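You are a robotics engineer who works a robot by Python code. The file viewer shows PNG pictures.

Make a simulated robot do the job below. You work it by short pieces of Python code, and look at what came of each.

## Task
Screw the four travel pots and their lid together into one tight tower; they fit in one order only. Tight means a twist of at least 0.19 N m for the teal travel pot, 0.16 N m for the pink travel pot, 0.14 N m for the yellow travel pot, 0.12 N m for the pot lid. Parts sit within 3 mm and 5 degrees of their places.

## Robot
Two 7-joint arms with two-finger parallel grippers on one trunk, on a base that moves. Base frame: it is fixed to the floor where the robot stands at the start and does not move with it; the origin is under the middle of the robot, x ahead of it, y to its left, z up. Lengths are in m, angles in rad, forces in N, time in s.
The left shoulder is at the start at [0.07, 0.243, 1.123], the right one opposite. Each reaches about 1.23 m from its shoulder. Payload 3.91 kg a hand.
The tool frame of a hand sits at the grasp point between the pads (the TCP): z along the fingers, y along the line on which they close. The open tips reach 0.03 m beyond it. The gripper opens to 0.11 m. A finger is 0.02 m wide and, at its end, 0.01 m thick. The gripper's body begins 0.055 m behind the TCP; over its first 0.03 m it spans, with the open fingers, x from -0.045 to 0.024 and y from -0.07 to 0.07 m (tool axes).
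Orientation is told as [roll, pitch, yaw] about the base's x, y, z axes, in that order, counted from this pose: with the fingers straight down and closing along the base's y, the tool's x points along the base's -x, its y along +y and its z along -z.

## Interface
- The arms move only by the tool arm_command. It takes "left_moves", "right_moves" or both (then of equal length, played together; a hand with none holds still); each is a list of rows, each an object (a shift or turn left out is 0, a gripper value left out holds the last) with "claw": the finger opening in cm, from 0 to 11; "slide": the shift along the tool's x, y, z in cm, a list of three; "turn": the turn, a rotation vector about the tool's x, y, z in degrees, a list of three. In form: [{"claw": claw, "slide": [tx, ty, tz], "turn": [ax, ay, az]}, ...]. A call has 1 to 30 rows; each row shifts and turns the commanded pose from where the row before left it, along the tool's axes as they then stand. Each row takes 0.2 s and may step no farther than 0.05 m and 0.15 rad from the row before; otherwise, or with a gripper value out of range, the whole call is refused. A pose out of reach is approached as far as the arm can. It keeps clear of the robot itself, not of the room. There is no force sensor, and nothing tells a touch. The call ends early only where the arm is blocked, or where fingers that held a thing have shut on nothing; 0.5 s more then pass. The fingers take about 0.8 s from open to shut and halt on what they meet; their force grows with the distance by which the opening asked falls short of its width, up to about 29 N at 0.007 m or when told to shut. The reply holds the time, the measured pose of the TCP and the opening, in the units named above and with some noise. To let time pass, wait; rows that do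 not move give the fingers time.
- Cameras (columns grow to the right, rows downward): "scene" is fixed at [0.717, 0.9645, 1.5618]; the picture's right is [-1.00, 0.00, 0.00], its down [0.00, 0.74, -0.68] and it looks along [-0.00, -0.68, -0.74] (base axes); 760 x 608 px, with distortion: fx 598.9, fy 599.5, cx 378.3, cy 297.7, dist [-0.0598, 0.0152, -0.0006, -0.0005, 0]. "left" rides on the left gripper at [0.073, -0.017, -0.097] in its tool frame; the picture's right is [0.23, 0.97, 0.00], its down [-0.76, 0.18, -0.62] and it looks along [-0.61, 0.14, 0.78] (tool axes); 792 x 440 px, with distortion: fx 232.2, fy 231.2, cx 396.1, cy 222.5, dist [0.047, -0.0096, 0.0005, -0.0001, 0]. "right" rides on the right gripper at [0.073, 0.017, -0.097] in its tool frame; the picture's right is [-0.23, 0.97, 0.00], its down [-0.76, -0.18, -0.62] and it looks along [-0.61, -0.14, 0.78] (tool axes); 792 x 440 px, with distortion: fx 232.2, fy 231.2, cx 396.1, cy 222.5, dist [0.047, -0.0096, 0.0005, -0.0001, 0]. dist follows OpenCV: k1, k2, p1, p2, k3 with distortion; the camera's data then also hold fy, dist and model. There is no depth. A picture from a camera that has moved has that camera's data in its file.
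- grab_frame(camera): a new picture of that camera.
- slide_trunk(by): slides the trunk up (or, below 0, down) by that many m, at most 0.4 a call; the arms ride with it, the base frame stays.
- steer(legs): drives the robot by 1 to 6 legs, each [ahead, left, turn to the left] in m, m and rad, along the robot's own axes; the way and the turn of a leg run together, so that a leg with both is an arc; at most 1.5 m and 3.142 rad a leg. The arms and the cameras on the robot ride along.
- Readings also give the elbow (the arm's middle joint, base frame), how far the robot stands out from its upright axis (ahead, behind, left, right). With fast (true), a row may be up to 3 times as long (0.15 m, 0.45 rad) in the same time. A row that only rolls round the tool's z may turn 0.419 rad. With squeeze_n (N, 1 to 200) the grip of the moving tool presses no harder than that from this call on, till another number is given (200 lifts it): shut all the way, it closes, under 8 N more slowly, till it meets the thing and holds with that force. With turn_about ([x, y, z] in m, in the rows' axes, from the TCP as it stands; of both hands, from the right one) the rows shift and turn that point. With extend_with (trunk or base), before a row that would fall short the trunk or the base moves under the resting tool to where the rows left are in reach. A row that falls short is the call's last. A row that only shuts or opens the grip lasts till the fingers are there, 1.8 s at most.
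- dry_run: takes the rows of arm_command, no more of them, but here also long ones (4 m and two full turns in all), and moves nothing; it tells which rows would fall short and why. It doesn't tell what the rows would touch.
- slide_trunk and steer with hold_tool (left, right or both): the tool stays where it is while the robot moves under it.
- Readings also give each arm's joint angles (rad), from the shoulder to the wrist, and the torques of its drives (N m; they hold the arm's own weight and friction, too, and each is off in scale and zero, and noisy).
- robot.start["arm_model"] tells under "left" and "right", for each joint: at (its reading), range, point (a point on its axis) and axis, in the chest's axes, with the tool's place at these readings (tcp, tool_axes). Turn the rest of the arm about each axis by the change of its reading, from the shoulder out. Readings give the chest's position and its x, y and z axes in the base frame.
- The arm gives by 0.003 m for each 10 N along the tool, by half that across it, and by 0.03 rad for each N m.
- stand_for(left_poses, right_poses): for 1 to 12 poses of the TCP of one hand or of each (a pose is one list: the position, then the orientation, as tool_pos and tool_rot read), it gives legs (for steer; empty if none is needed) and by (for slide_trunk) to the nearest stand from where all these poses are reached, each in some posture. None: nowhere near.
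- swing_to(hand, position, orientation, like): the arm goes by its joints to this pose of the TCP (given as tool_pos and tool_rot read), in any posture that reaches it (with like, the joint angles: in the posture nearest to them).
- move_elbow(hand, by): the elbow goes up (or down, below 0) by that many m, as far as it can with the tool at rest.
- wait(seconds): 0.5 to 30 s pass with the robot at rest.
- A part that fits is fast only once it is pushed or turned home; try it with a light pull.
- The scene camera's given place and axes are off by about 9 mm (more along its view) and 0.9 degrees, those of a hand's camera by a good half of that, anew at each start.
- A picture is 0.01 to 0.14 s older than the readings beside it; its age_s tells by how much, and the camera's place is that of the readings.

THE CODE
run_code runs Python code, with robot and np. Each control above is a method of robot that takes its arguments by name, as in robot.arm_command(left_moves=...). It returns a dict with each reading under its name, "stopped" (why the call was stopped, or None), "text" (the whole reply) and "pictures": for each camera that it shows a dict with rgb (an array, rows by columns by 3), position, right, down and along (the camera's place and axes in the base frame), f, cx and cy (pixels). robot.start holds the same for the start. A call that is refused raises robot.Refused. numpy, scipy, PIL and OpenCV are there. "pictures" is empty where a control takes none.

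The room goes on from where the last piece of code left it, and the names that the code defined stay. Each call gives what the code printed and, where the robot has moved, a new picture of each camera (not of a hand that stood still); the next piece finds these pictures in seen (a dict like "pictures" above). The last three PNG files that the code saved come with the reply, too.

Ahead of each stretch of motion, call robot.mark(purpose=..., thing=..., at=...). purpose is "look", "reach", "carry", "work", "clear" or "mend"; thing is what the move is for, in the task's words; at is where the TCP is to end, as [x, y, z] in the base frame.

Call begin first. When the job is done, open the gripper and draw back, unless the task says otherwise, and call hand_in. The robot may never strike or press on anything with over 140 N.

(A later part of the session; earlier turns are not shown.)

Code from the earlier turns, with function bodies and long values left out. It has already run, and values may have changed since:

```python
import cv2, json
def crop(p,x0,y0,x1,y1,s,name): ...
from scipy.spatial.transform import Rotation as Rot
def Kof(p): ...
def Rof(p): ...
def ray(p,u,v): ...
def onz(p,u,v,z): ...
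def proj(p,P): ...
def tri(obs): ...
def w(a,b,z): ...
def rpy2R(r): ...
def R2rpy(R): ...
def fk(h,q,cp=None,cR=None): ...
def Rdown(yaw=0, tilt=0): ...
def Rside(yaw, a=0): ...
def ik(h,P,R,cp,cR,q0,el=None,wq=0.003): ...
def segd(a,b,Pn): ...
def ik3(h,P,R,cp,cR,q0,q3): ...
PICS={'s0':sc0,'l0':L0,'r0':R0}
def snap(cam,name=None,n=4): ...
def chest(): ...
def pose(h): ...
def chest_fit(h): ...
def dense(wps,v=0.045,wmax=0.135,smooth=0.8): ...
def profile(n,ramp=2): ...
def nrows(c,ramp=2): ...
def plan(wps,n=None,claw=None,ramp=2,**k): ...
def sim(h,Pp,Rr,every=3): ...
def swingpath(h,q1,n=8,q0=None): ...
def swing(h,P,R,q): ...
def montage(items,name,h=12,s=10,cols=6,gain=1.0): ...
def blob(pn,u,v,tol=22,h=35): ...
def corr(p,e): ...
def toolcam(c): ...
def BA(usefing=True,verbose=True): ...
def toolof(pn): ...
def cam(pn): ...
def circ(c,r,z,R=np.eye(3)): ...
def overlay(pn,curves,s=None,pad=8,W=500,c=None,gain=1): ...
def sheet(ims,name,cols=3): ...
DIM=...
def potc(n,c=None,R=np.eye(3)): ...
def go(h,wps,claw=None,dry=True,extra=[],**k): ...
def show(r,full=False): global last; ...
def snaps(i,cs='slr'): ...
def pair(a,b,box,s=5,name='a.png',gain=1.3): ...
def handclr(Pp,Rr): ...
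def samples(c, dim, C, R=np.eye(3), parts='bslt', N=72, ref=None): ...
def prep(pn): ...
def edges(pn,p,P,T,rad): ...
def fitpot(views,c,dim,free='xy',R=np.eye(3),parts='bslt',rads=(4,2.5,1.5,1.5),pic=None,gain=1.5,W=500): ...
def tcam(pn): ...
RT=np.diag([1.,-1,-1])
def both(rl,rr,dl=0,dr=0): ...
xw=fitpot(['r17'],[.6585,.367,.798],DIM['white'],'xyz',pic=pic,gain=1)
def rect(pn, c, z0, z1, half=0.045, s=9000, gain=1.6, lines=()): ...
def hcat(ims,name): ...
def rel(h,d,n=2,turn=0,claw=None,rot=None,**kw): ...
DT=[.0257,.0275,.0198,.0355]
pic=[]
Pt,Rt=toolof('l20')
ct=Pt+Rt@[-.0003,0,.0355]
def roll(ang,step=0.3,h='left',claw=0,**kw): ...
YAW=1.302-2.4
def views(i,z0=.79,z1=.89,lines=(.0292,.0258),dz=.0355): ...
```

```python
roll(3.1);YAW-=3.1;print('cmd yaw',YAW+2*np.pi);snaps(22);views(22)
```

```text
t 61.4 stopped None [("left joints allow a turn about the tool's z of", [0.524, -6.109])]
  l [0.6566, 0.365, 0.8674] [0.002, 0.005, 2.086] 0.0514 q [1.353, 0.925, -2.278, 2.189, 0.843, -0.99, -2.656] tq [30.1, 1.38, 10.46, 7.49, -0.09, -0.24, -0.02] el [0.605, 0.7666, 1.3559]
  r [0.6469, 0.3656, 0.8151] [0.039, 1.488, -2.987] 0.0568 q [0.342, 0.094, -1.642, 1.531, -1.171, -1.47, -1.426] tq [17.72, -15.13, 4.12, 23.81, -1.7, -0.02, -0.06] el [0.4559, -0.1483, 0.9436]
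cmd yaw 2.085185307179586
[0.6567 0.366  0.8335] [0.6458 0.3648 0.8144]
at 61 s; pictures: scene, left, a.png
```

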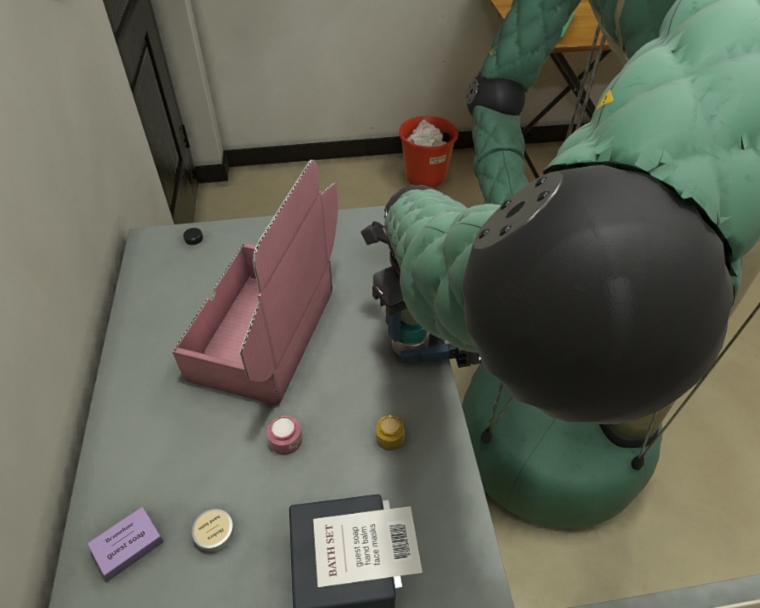

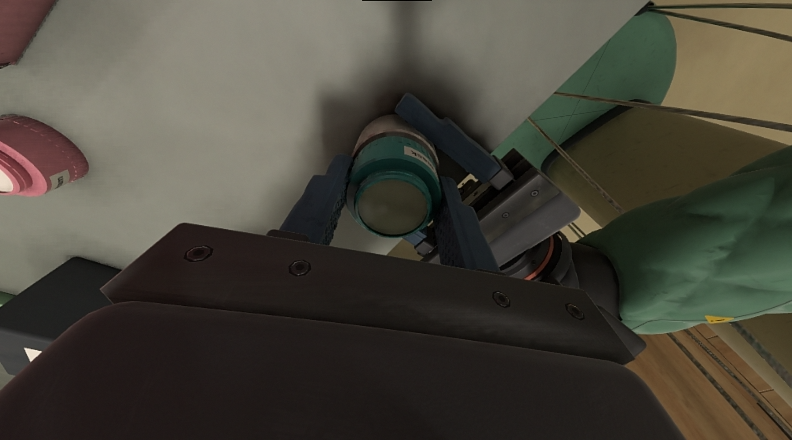

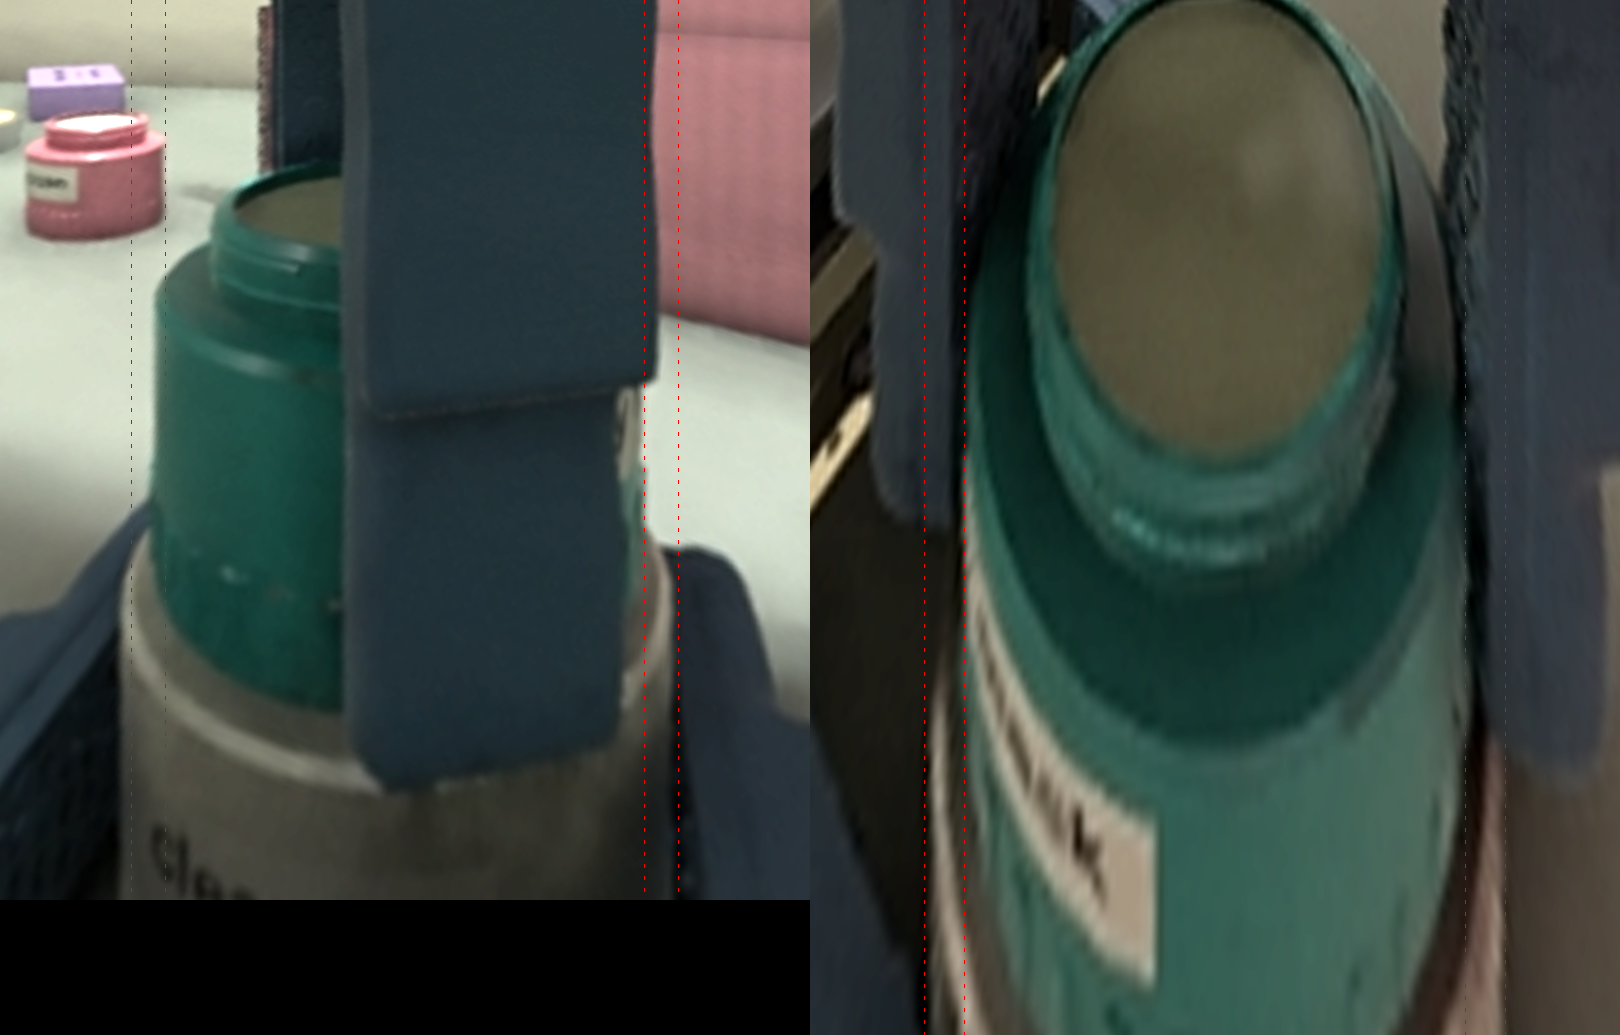

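```python
def rewind(ang,open_,**kw):
    n=nrows(abs(ang)/0.41,1);u=np.diff(profile(n,1))*ang
    rows=[{'claw':open_}]+[{'turn':[0,0,-float(np.degrees(a))]} for a in u]
    show(robot.arm_command(left_moves=rows,**kw))
rewind(5.3,6.3);YAW+=5.3;print(YAW);snaps(23);views(23)
fitpot([tcam('l23')],[0,0,.0345],DIM['teal'],'xyz',R=RT,parts='tl');fitpot([tcam('l22')],[0,0,.0345],DIM['teal'],'xyz',R=RT,parts='tl');
```

```text
t 65.0 stopped None [("left joints allow a turn about the tool's z of", [5.76, -1.92])]
  l [0.6562, 0.3654, 0.8673] [-0.001, -0.003, 1.108] 0.0631 q [0.538, 1.03, -1.306, 2.187, 0.77, -1.356, 2.285] tq [20.69, 19.42, 10.67, 11.72, 0.28, -0.61, -0.05] el [0.4396, 0.7968, 1.1966]
  r [0.6469, 0.3657, 0.8152] [0.038, 1.485, -2.987] 0.0568 q [0.342, 0.096, -1.641, 1.531, -1.168, -1.466, -1.428] tq [18.46, -13.62, 4.59, 22.02, -1.71, -0.35, 0.03] el [0.4559, -0.1483, 0.9436]
1.1019999999999994
[0.6561 0.3676 0.832 ] [0.6458 0.3649 0.8145]
['l23'] c [-0.0002 -0.0002  0.0319] dim [0.0259 0.0257 0.0179 0.0343] tilt [0. 0.] med 0.26 87
['l22'] c [-0.0004  0.0001  0.0328] dim [0.0259 0.0257 0.0179 0.0343] tilt [0. 0.] med 0.23 88
at 65 s; pictures: scene, left, a.png
```

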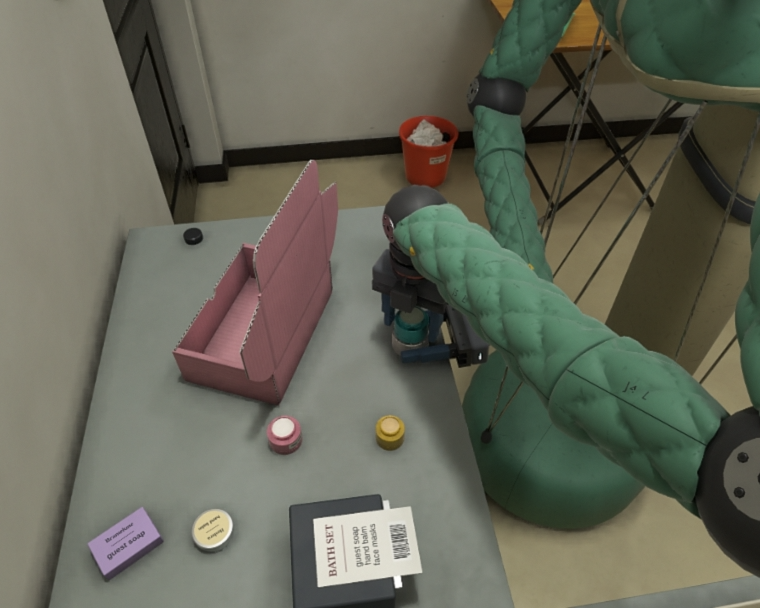

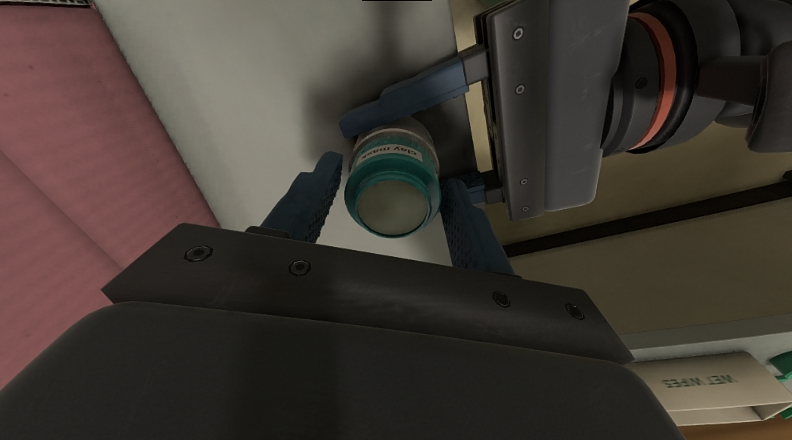

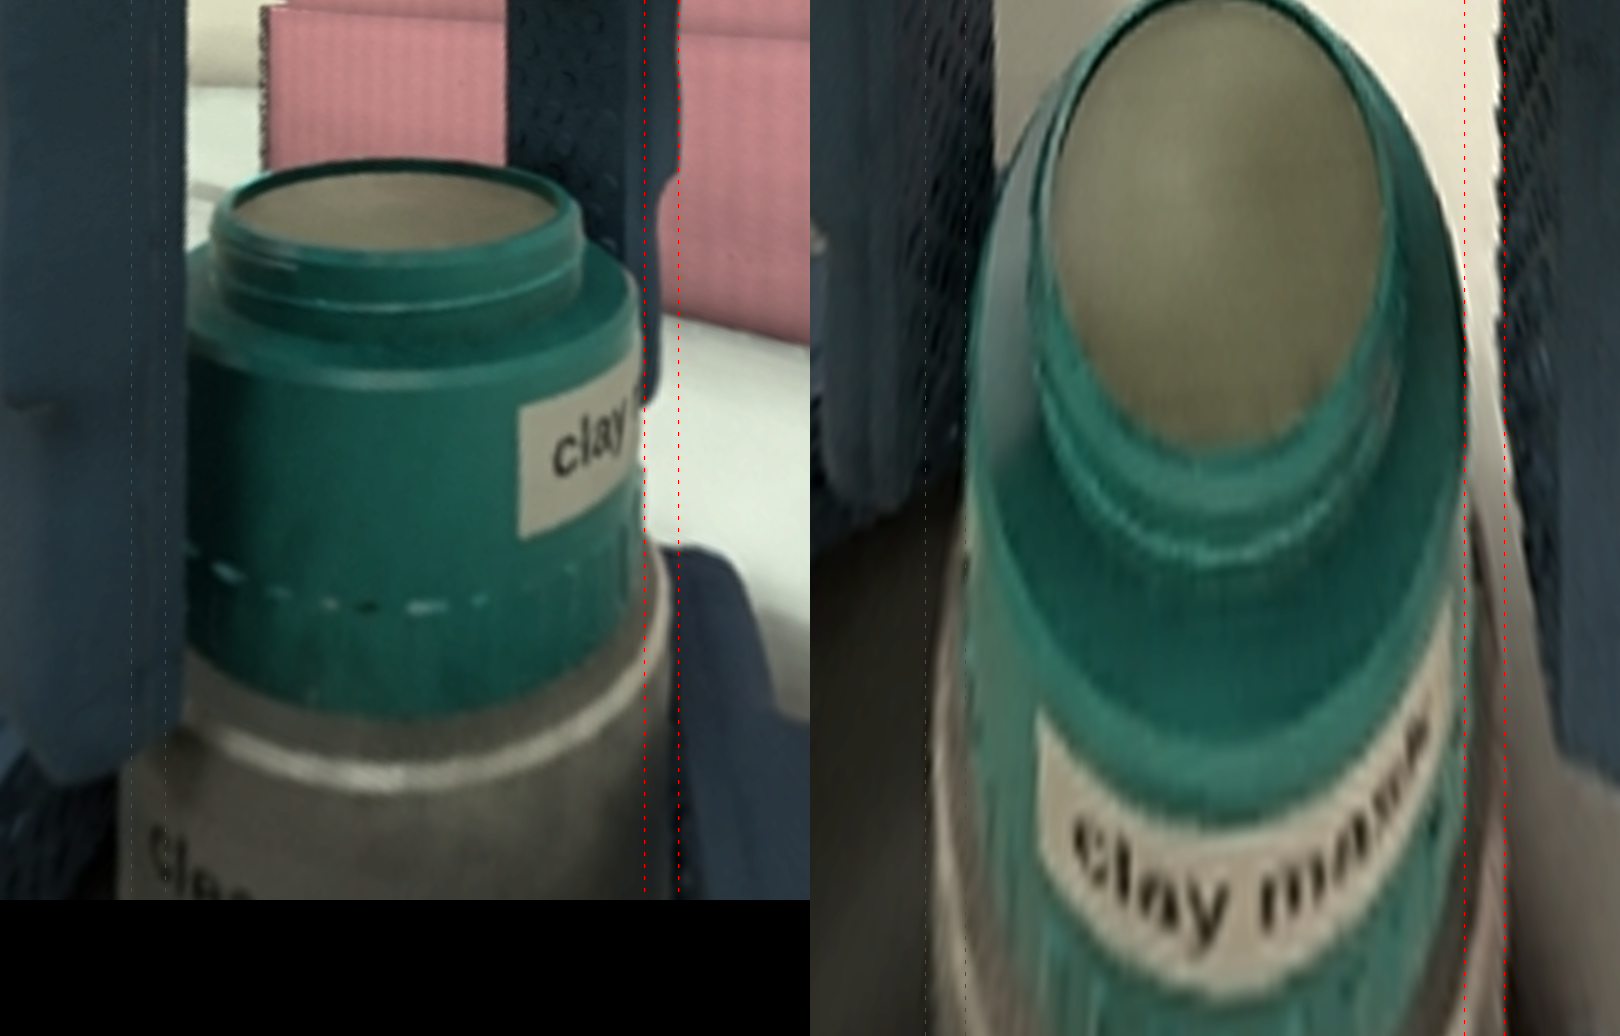

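```python
show(robot.arm_command(left_moves=[{'claw':0}]));snaps(24,'lr')
roll(1.5,step=0.25);YAW-=1.5;print('cmd yaw',YAW);snaps(25);views(25)
pair('l24','l25',(330,110,460,250),name='b.png',gain=2)
```

```text
t 66.7 stopped None [("left joints allow a turn about the tool's z of", [5.76, -1.92])]
  l [0.6564, 0.3648, 0.8669] [-0.002, 0.001, 1.102] 0.0515 q [0.538, 1.03, -1.306, 2.185, 0.773, -1.353, 2.276] tq [20.34, 19.88, 10.89, 11.3, 0.34, -0.58, 0.19] el [0.4396, 0.7968, 1.1966]
  r [0.6466, 0.3657, 0.8152] [0.054, 1.486, -2.971] 0.0568 q [0.342, 0.096, -1.641, 1.531, -1.168, -1.468, -1.428] tq [18.82, -13.57, 3.86, 22.01, -1.58, -0.23, 0.02] el [0.4559, -0.1483, 0.9436]
t 69.0 stopped None [("left joints allow a turn about the tool's z of", [4.189, -3.491])]
  l [0.6568, 0.3652, 0.8665] [-0.003, 0.0, -0.398] 0.0515 q [0.75, 1.045, -1.555, 2.187, 0.806, -1.269, 0.86] tq [23.81, 17.23, 12.84, 11.68, -0.02, -0.4, 0.01] el [0.4827, 0.8001, 1.2321]
  r [0.6474, 0.3631, 0.8156] [0.001, 1.486, -3.024] 0.0568 q [0.342, 0.096, -1.641, 1.534, -1.168, -1.468, -1.426] tq [17.46, -11.4, 4.78, 20.33, -0.6, -0.13, -0.01] el [0.4514, -0.1499, 0.9411]
cmd yaw -0.3980000000000006
[0.6561 0.3663 0.8326] [0.6466 0.3648 0.8155]
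at 69 s; pictures: scene, left, a.png, b.png
```

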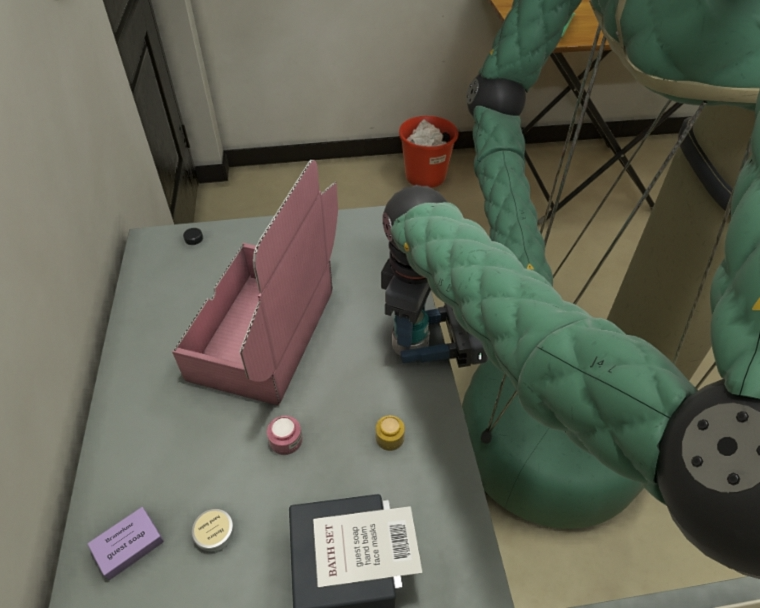

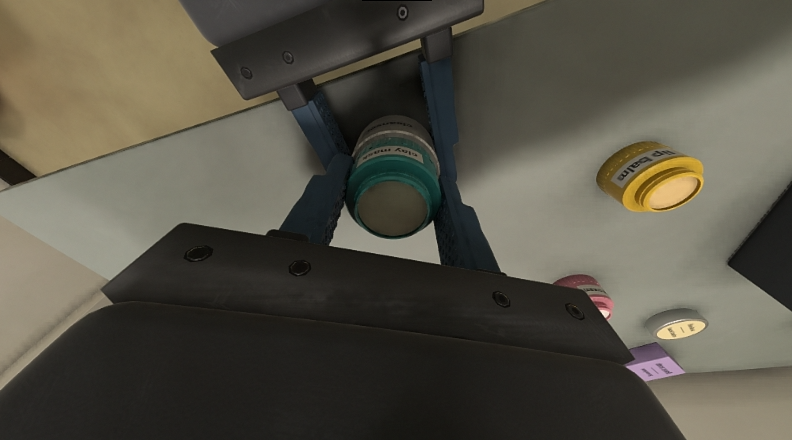

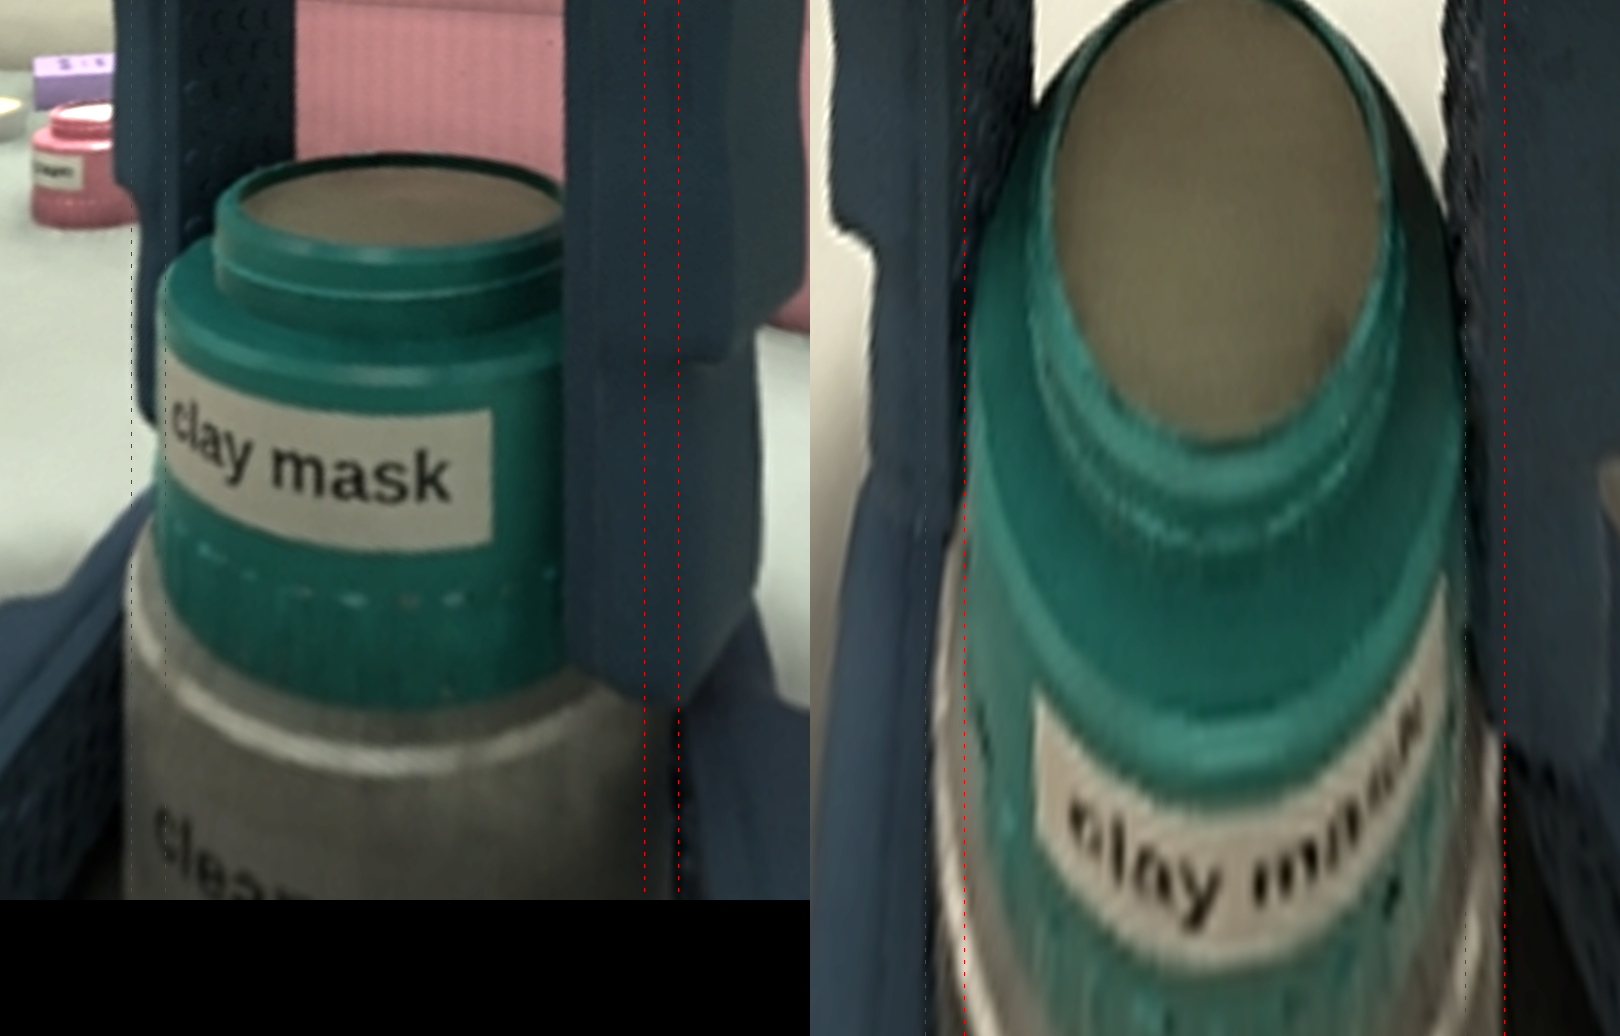

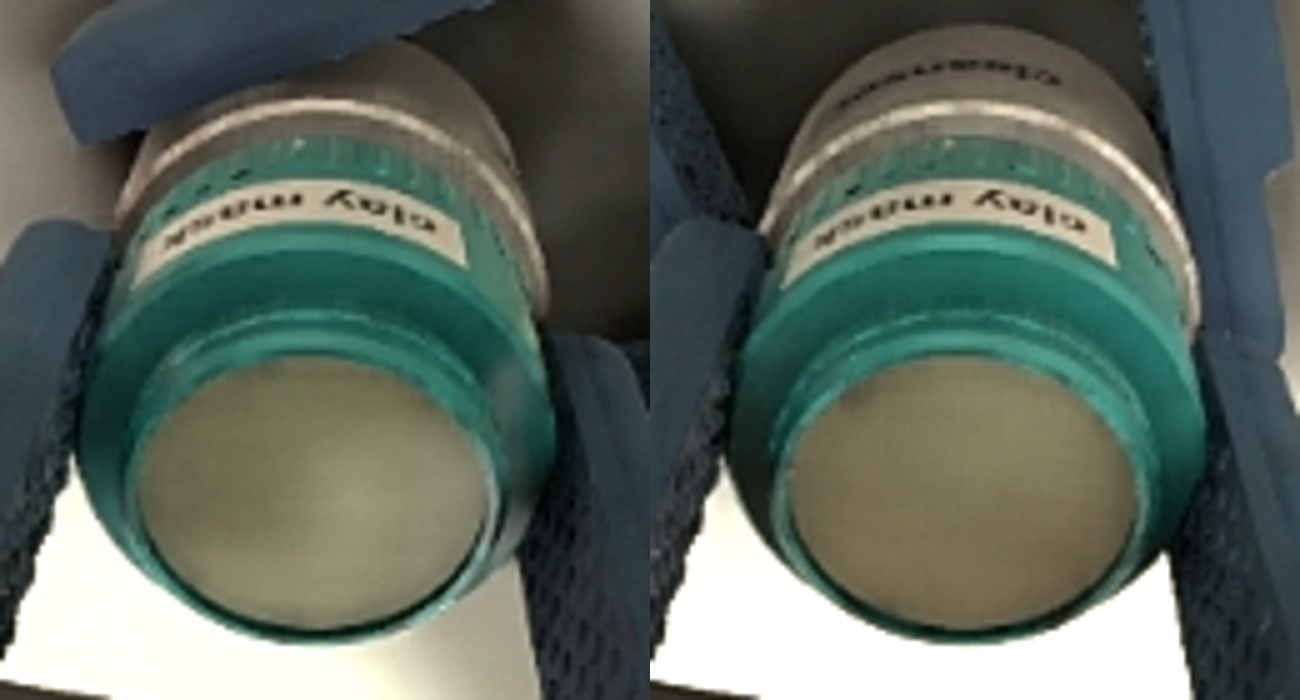

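```python
def screw(ang,dz=0,step=0.3,dxy=(0,0),**kw):
    global YAW
    P,R=pose('left');m=max(int(np.ceil((ang-.26)/step)),0);e=min(.13,ang/2)
    rows=[{'claw':0,'turn':[0,0,float(np.degrees(e))],'slide':(R.T@np.array([dxy[0],dxy[1],0])*100+[0,0,dz*50]).tolist()}]+[{'turn':[0,0,float(np.degrees((ang-2*e)/m))]} for i in range(m)]+[{'turn':[0,0,float(np.degrees(e))],'slide':[0,0,dz*50]}]
    show(robot.arm_command(left_moves=rows,**kw));YAW-=ang;print('yaw lag',round((last['left_tool_rot'][2]-YAW+np.pi)%(2*np.pi)-np.pi,4))
screw(1.2,dz=.001);snaps(26);views(26)
pair('l25','l26',(330,110,460,250),name='b.png',gain=2)
```

```text
t 70.5 stopped None [("left joints allow a turn about the tool's z of", [3.142, -3.491])]
  l [0.6563, 0.3645, 0.866] [0.002, -0.004, -1.597] 0.0515 q [0.923, 1.037, -1.759, 2.183, 0.819, -1.199, -0.269] tq [26.67, 13.21, 11.79, 10.54, -0.01, -0.46, 0.11] el [0.5143, 0.797, 1.2655]
  r [0.6475, 0.363, 0.8152] [0.002, 1.49, -3.028] 0.0568 q [0.34, 0.094, -1.641, 1.529, -1.173, -1.47, -1.422] tq [16.58, -12.78, 4.36, 20.54, -0.84, -0.17, 0.07] el [0.4549, -0.1461, 0.9452]
yaw lag 0.001
[0.6557 0.3656 0.8312] [0.6461 0.3649 0.8153]
at 70 s; pictures: scene, left, a.png, b.png
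```

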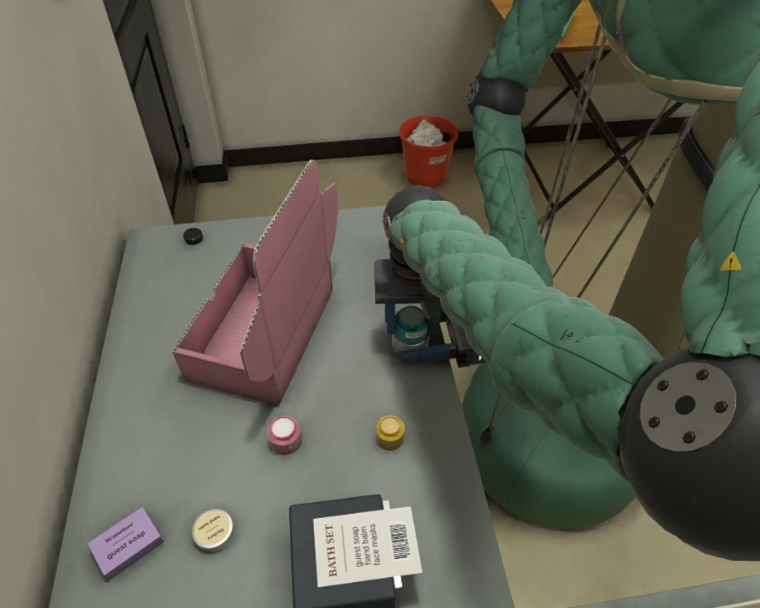

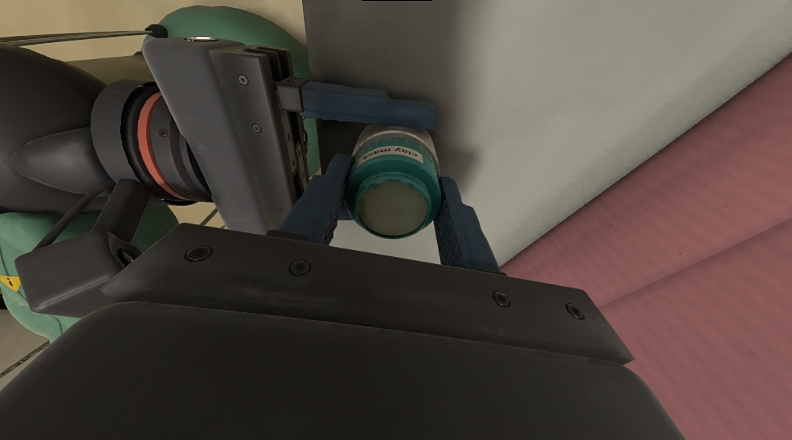

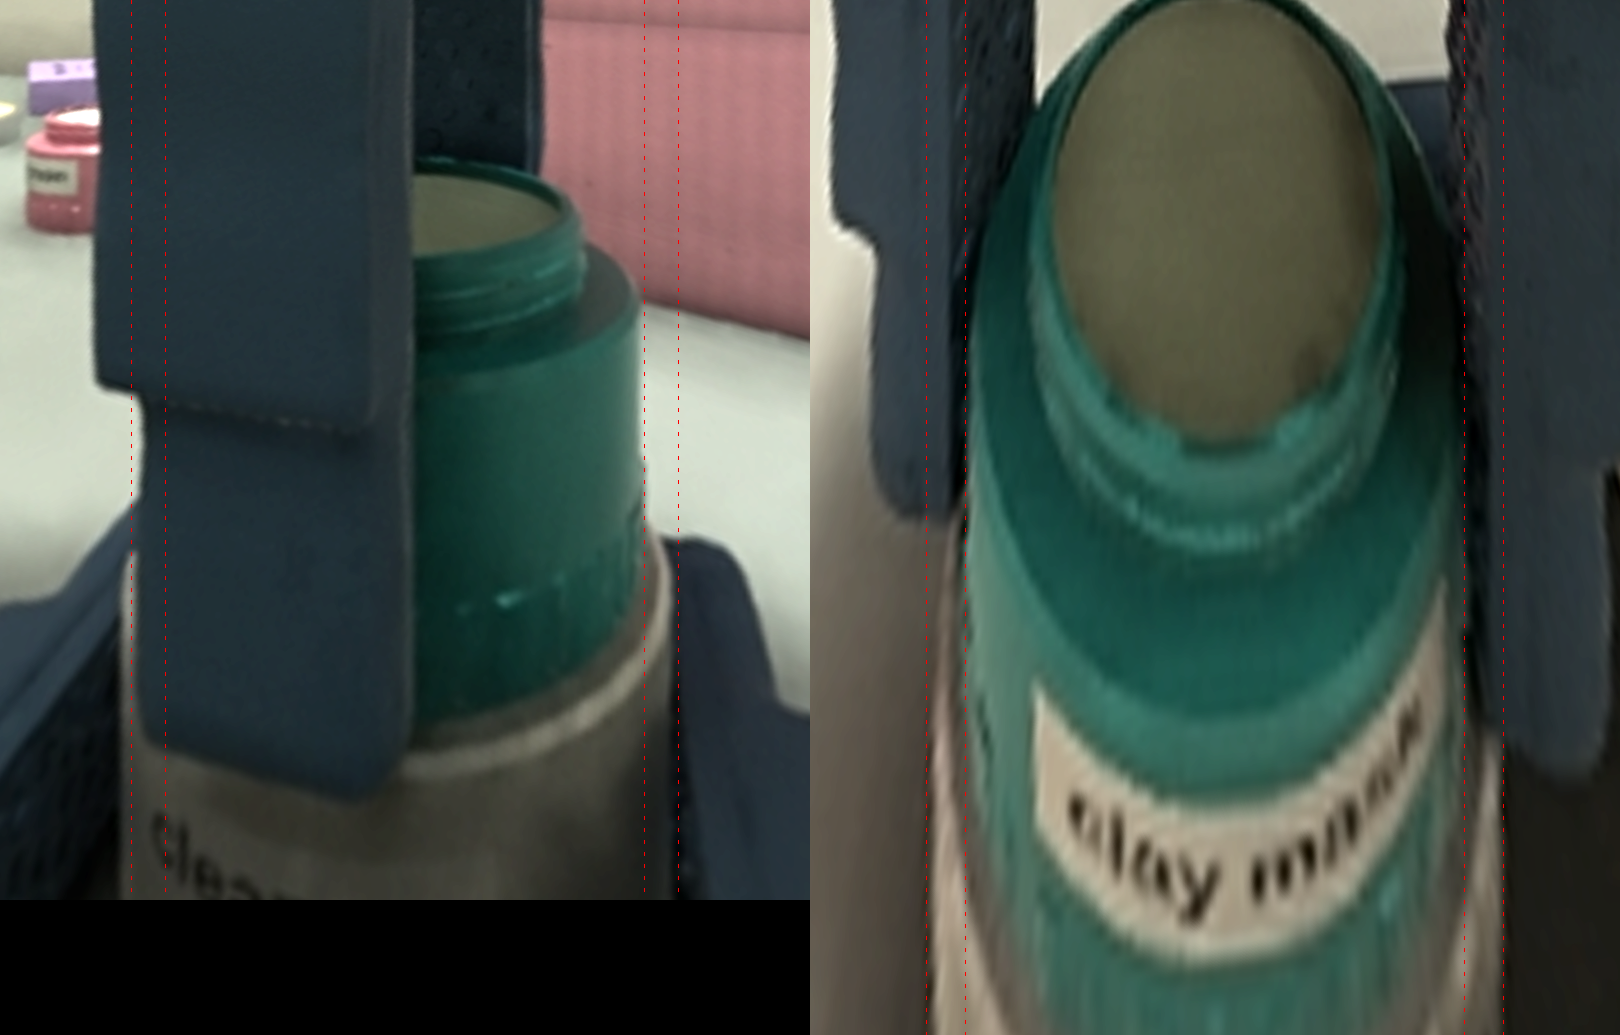

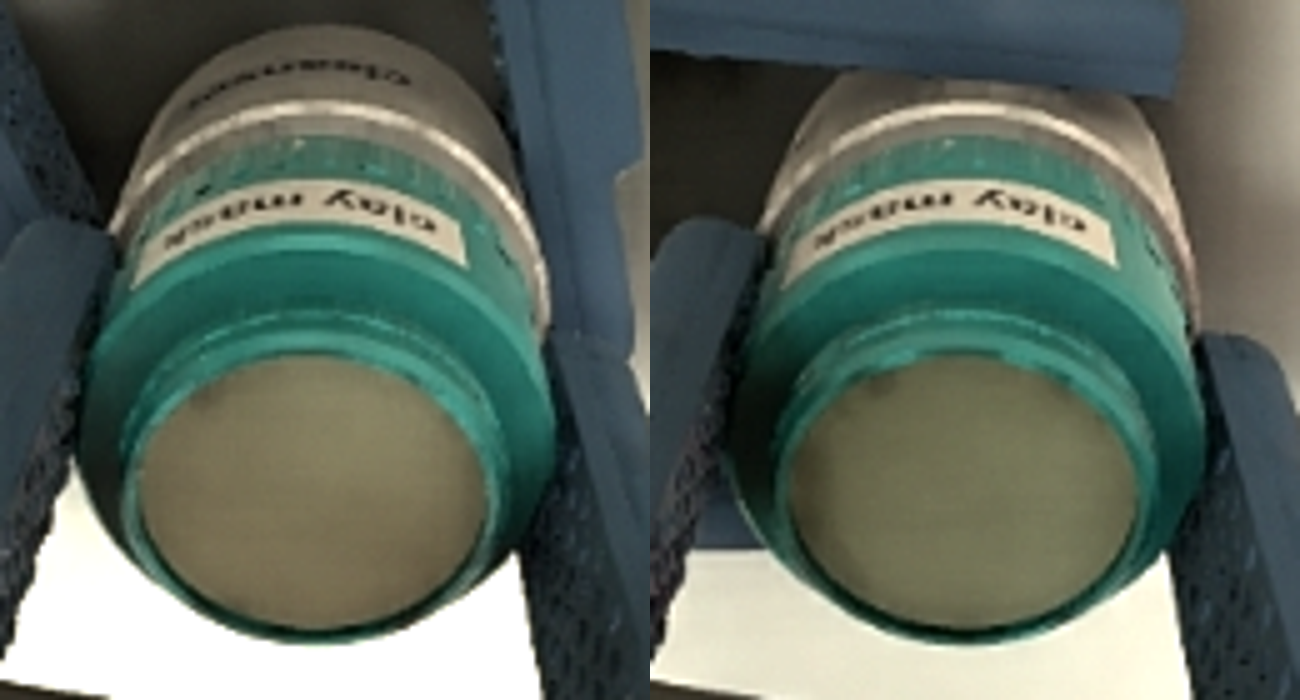

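```python
screw(1.4,dz=.001);snaps(27);views(27)
pair('l26','l27',(330,110,460,250),name='b.png',gain=2)
```

```text
t 72.2 stopped None [("left joints allow a turn about the tool's z of", [1.745, -4.887])]
  l [0.6568, 0.3646, 0.8656] [0.003, -0.005, -2.991] 0.0509 q [1.138, 0.998, -2.014, 2.182, 0.843, -1.103, -1.573] tq [26.65, 8.51, 10.45, 8.61, 0.13, -0.66, -0.23] el [0.5554, 0.7892, 1.3053]
  r [0.6471, 0.3638, 0.8143] [0.02, 1.487, -3.015] 0.0568 q [0.339, 0.093, -1.639, 1.527, -1.171, -1.473, -1.424] tq [18.41, -12.65, 4.1, 21.62, -1.4, -0.1, 0.19] el [0.4511, -0.148, 0.9437]
yaw lag 0.007
[0.6563 0.366  0.8316] [0.6467 0.3656 0.8149]
at 72 s; pictures: scene, left, a.png, b.png
```

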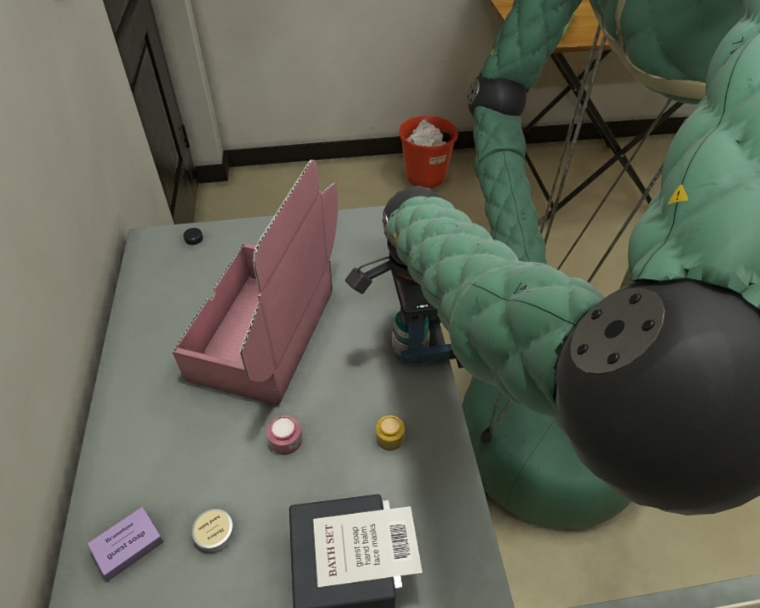

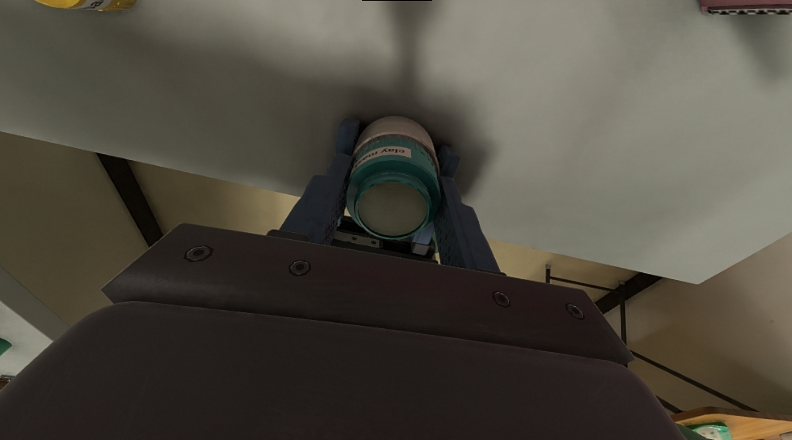

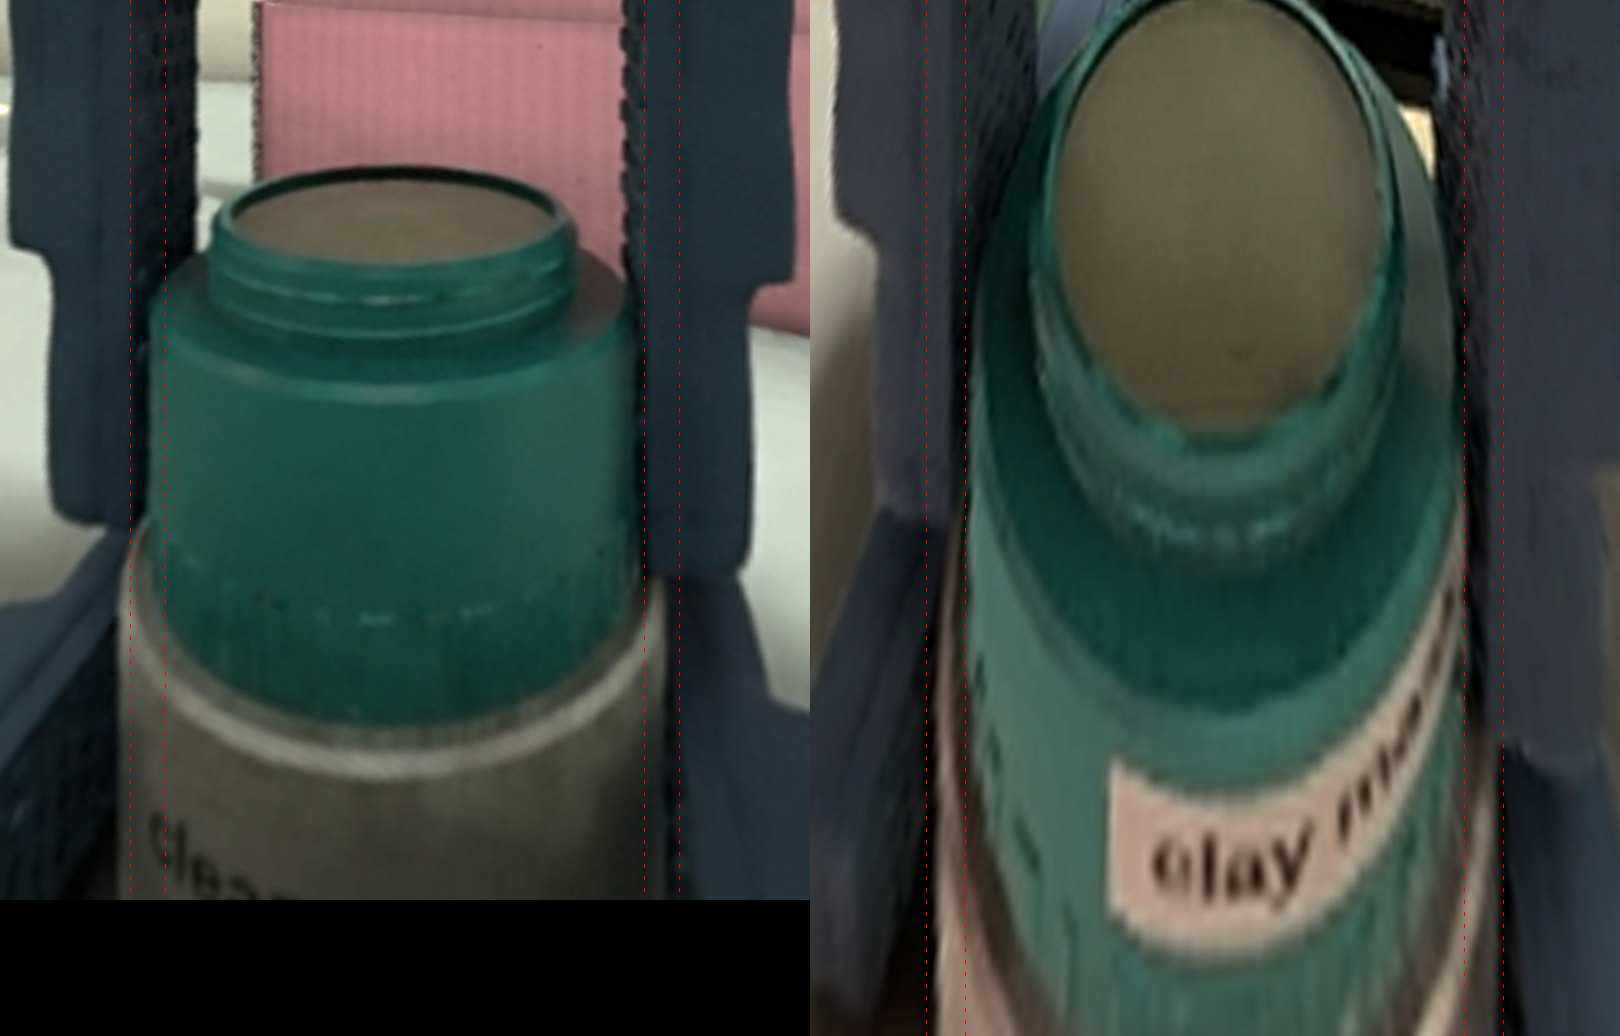

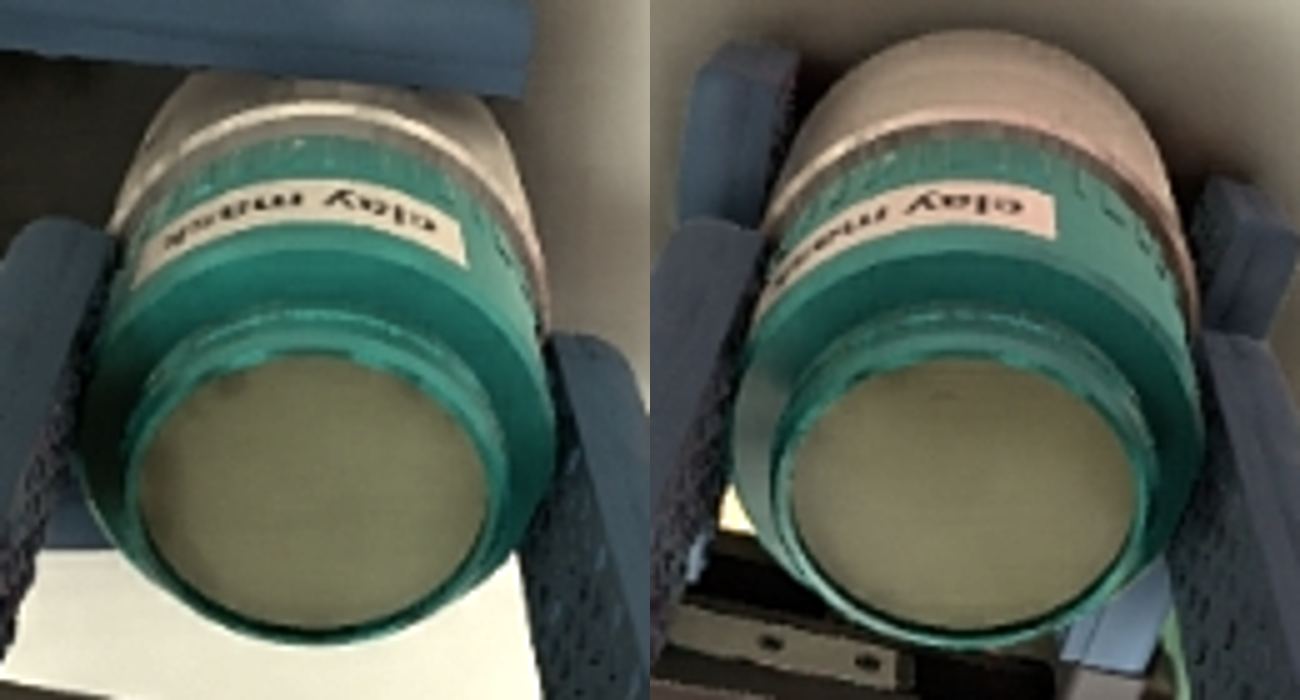

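```python
def snug(ang,F,n=3):
    global YAW
    show(robot.arm_command(left_moves=[{'claw':0}]+[{'turn':[0,0,float(np.degrees(ang/n))]}]*n,squeeze_n=F));YAW-=ang;print('yaw lag',round((last['left_tool_rot'][2]-YAW+np.pi)%(2*np.pi)-np.pi,4))
snug(.3,16);snaps(28);views(28)
pair('l27','l28',(330,110,460,250),name='b.png',gain=2)
pair('r27','r28',(320,120,470,280),name='c.png',gain=2)
def bgshift(a,b,box):
    x0,y0,x1,y1=box;f=lambda k:cv2.cvtColor(PICS[k]['rgb'],cv2.COLOR_RGB2GRAY)[y0:y1,x0:x1].astype(np.float32)
    M=np.eye(2,3,dtype=np.float32);return cv2.findTransformECC(f(a),f(b),M,cv2.MOTION_TRANSLATION)[1][:,2]
for k in range(18,29): print(k,bgshift('r17','r%d'%k,(572,3,622,40)),bgshift('r17','r%d'%k,(5,95,130,160)), R2rpy(toolof('l%d'%k)[1])[2])
```

```text
t 73.5 stopped None [("left joints allow a turn about the tool's z of", [1.396, -6.283])]
  l [0.6574, 0.3645, 0.8659] [0.002, -0.002, 2.997] 0.0515 q [1.196, 0.983, -2.084, 2.183, 0.845, -1.079, -1.838] tq [28.69, 7.64, 10.27, 9.17, 0.09, -0.98, -0.23] el [0.5691, 0.7826, 1.3193]
  r [0.6472, 0.364, 0.8145] [-0.007, 1.486, -3.043] 0.0568 q [0.339, 0.093, -1.637, 1.529, -1.171, -1.475, -1.424] tq [17.53, -12.69, 4.17, 20.77, -1.25, -0.45, 0.06] el [0.4536, -0.1463, 0.9423]
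yaw lag 0.0118
[0.6575 0.3663 0.8327] [0.6468 0.3657 0.815 ]
18 [ 0.2142 -0.0251] [-1.3186  0.2134] 1.3042711180743352
19 [ 0.1847 -0.0399] [-1.8226  0.336 ] 1.3029461229429513
20 [ 0.2241 -0.1077] [-0.7461  0.643 ] 1.3024543176701493
21 [-0.1353 -0.3196] [-1.0077  1.2984] -1.0971876833429288
22 [-0.5035  0.203 ] [-2.363   0.5472] 2.0859658180292002
23 [ 0.2031 -0.1807] [-0.9602 -0.0487] 1.1090134779175749
24 [0.1178 0.381 ] [-0.7176 -0.1013] 1.1024564371968886
25 [-0.2584 -0.7871] [0.2907 0.954 ] -0.3959064927966783
26 [-1.1411  0.2741] [-0.2788  1.8774] -1.5976800491291794
27 [-3.254  -0.0327] [-4.5075  1.4654] -2.9892956993493818
28 [-5.9976  0.2971] [-5.3955  3.092 ] 2.9968211689466573
at 73 s; pictures: scene, left, a.png, b.png, c.png
```

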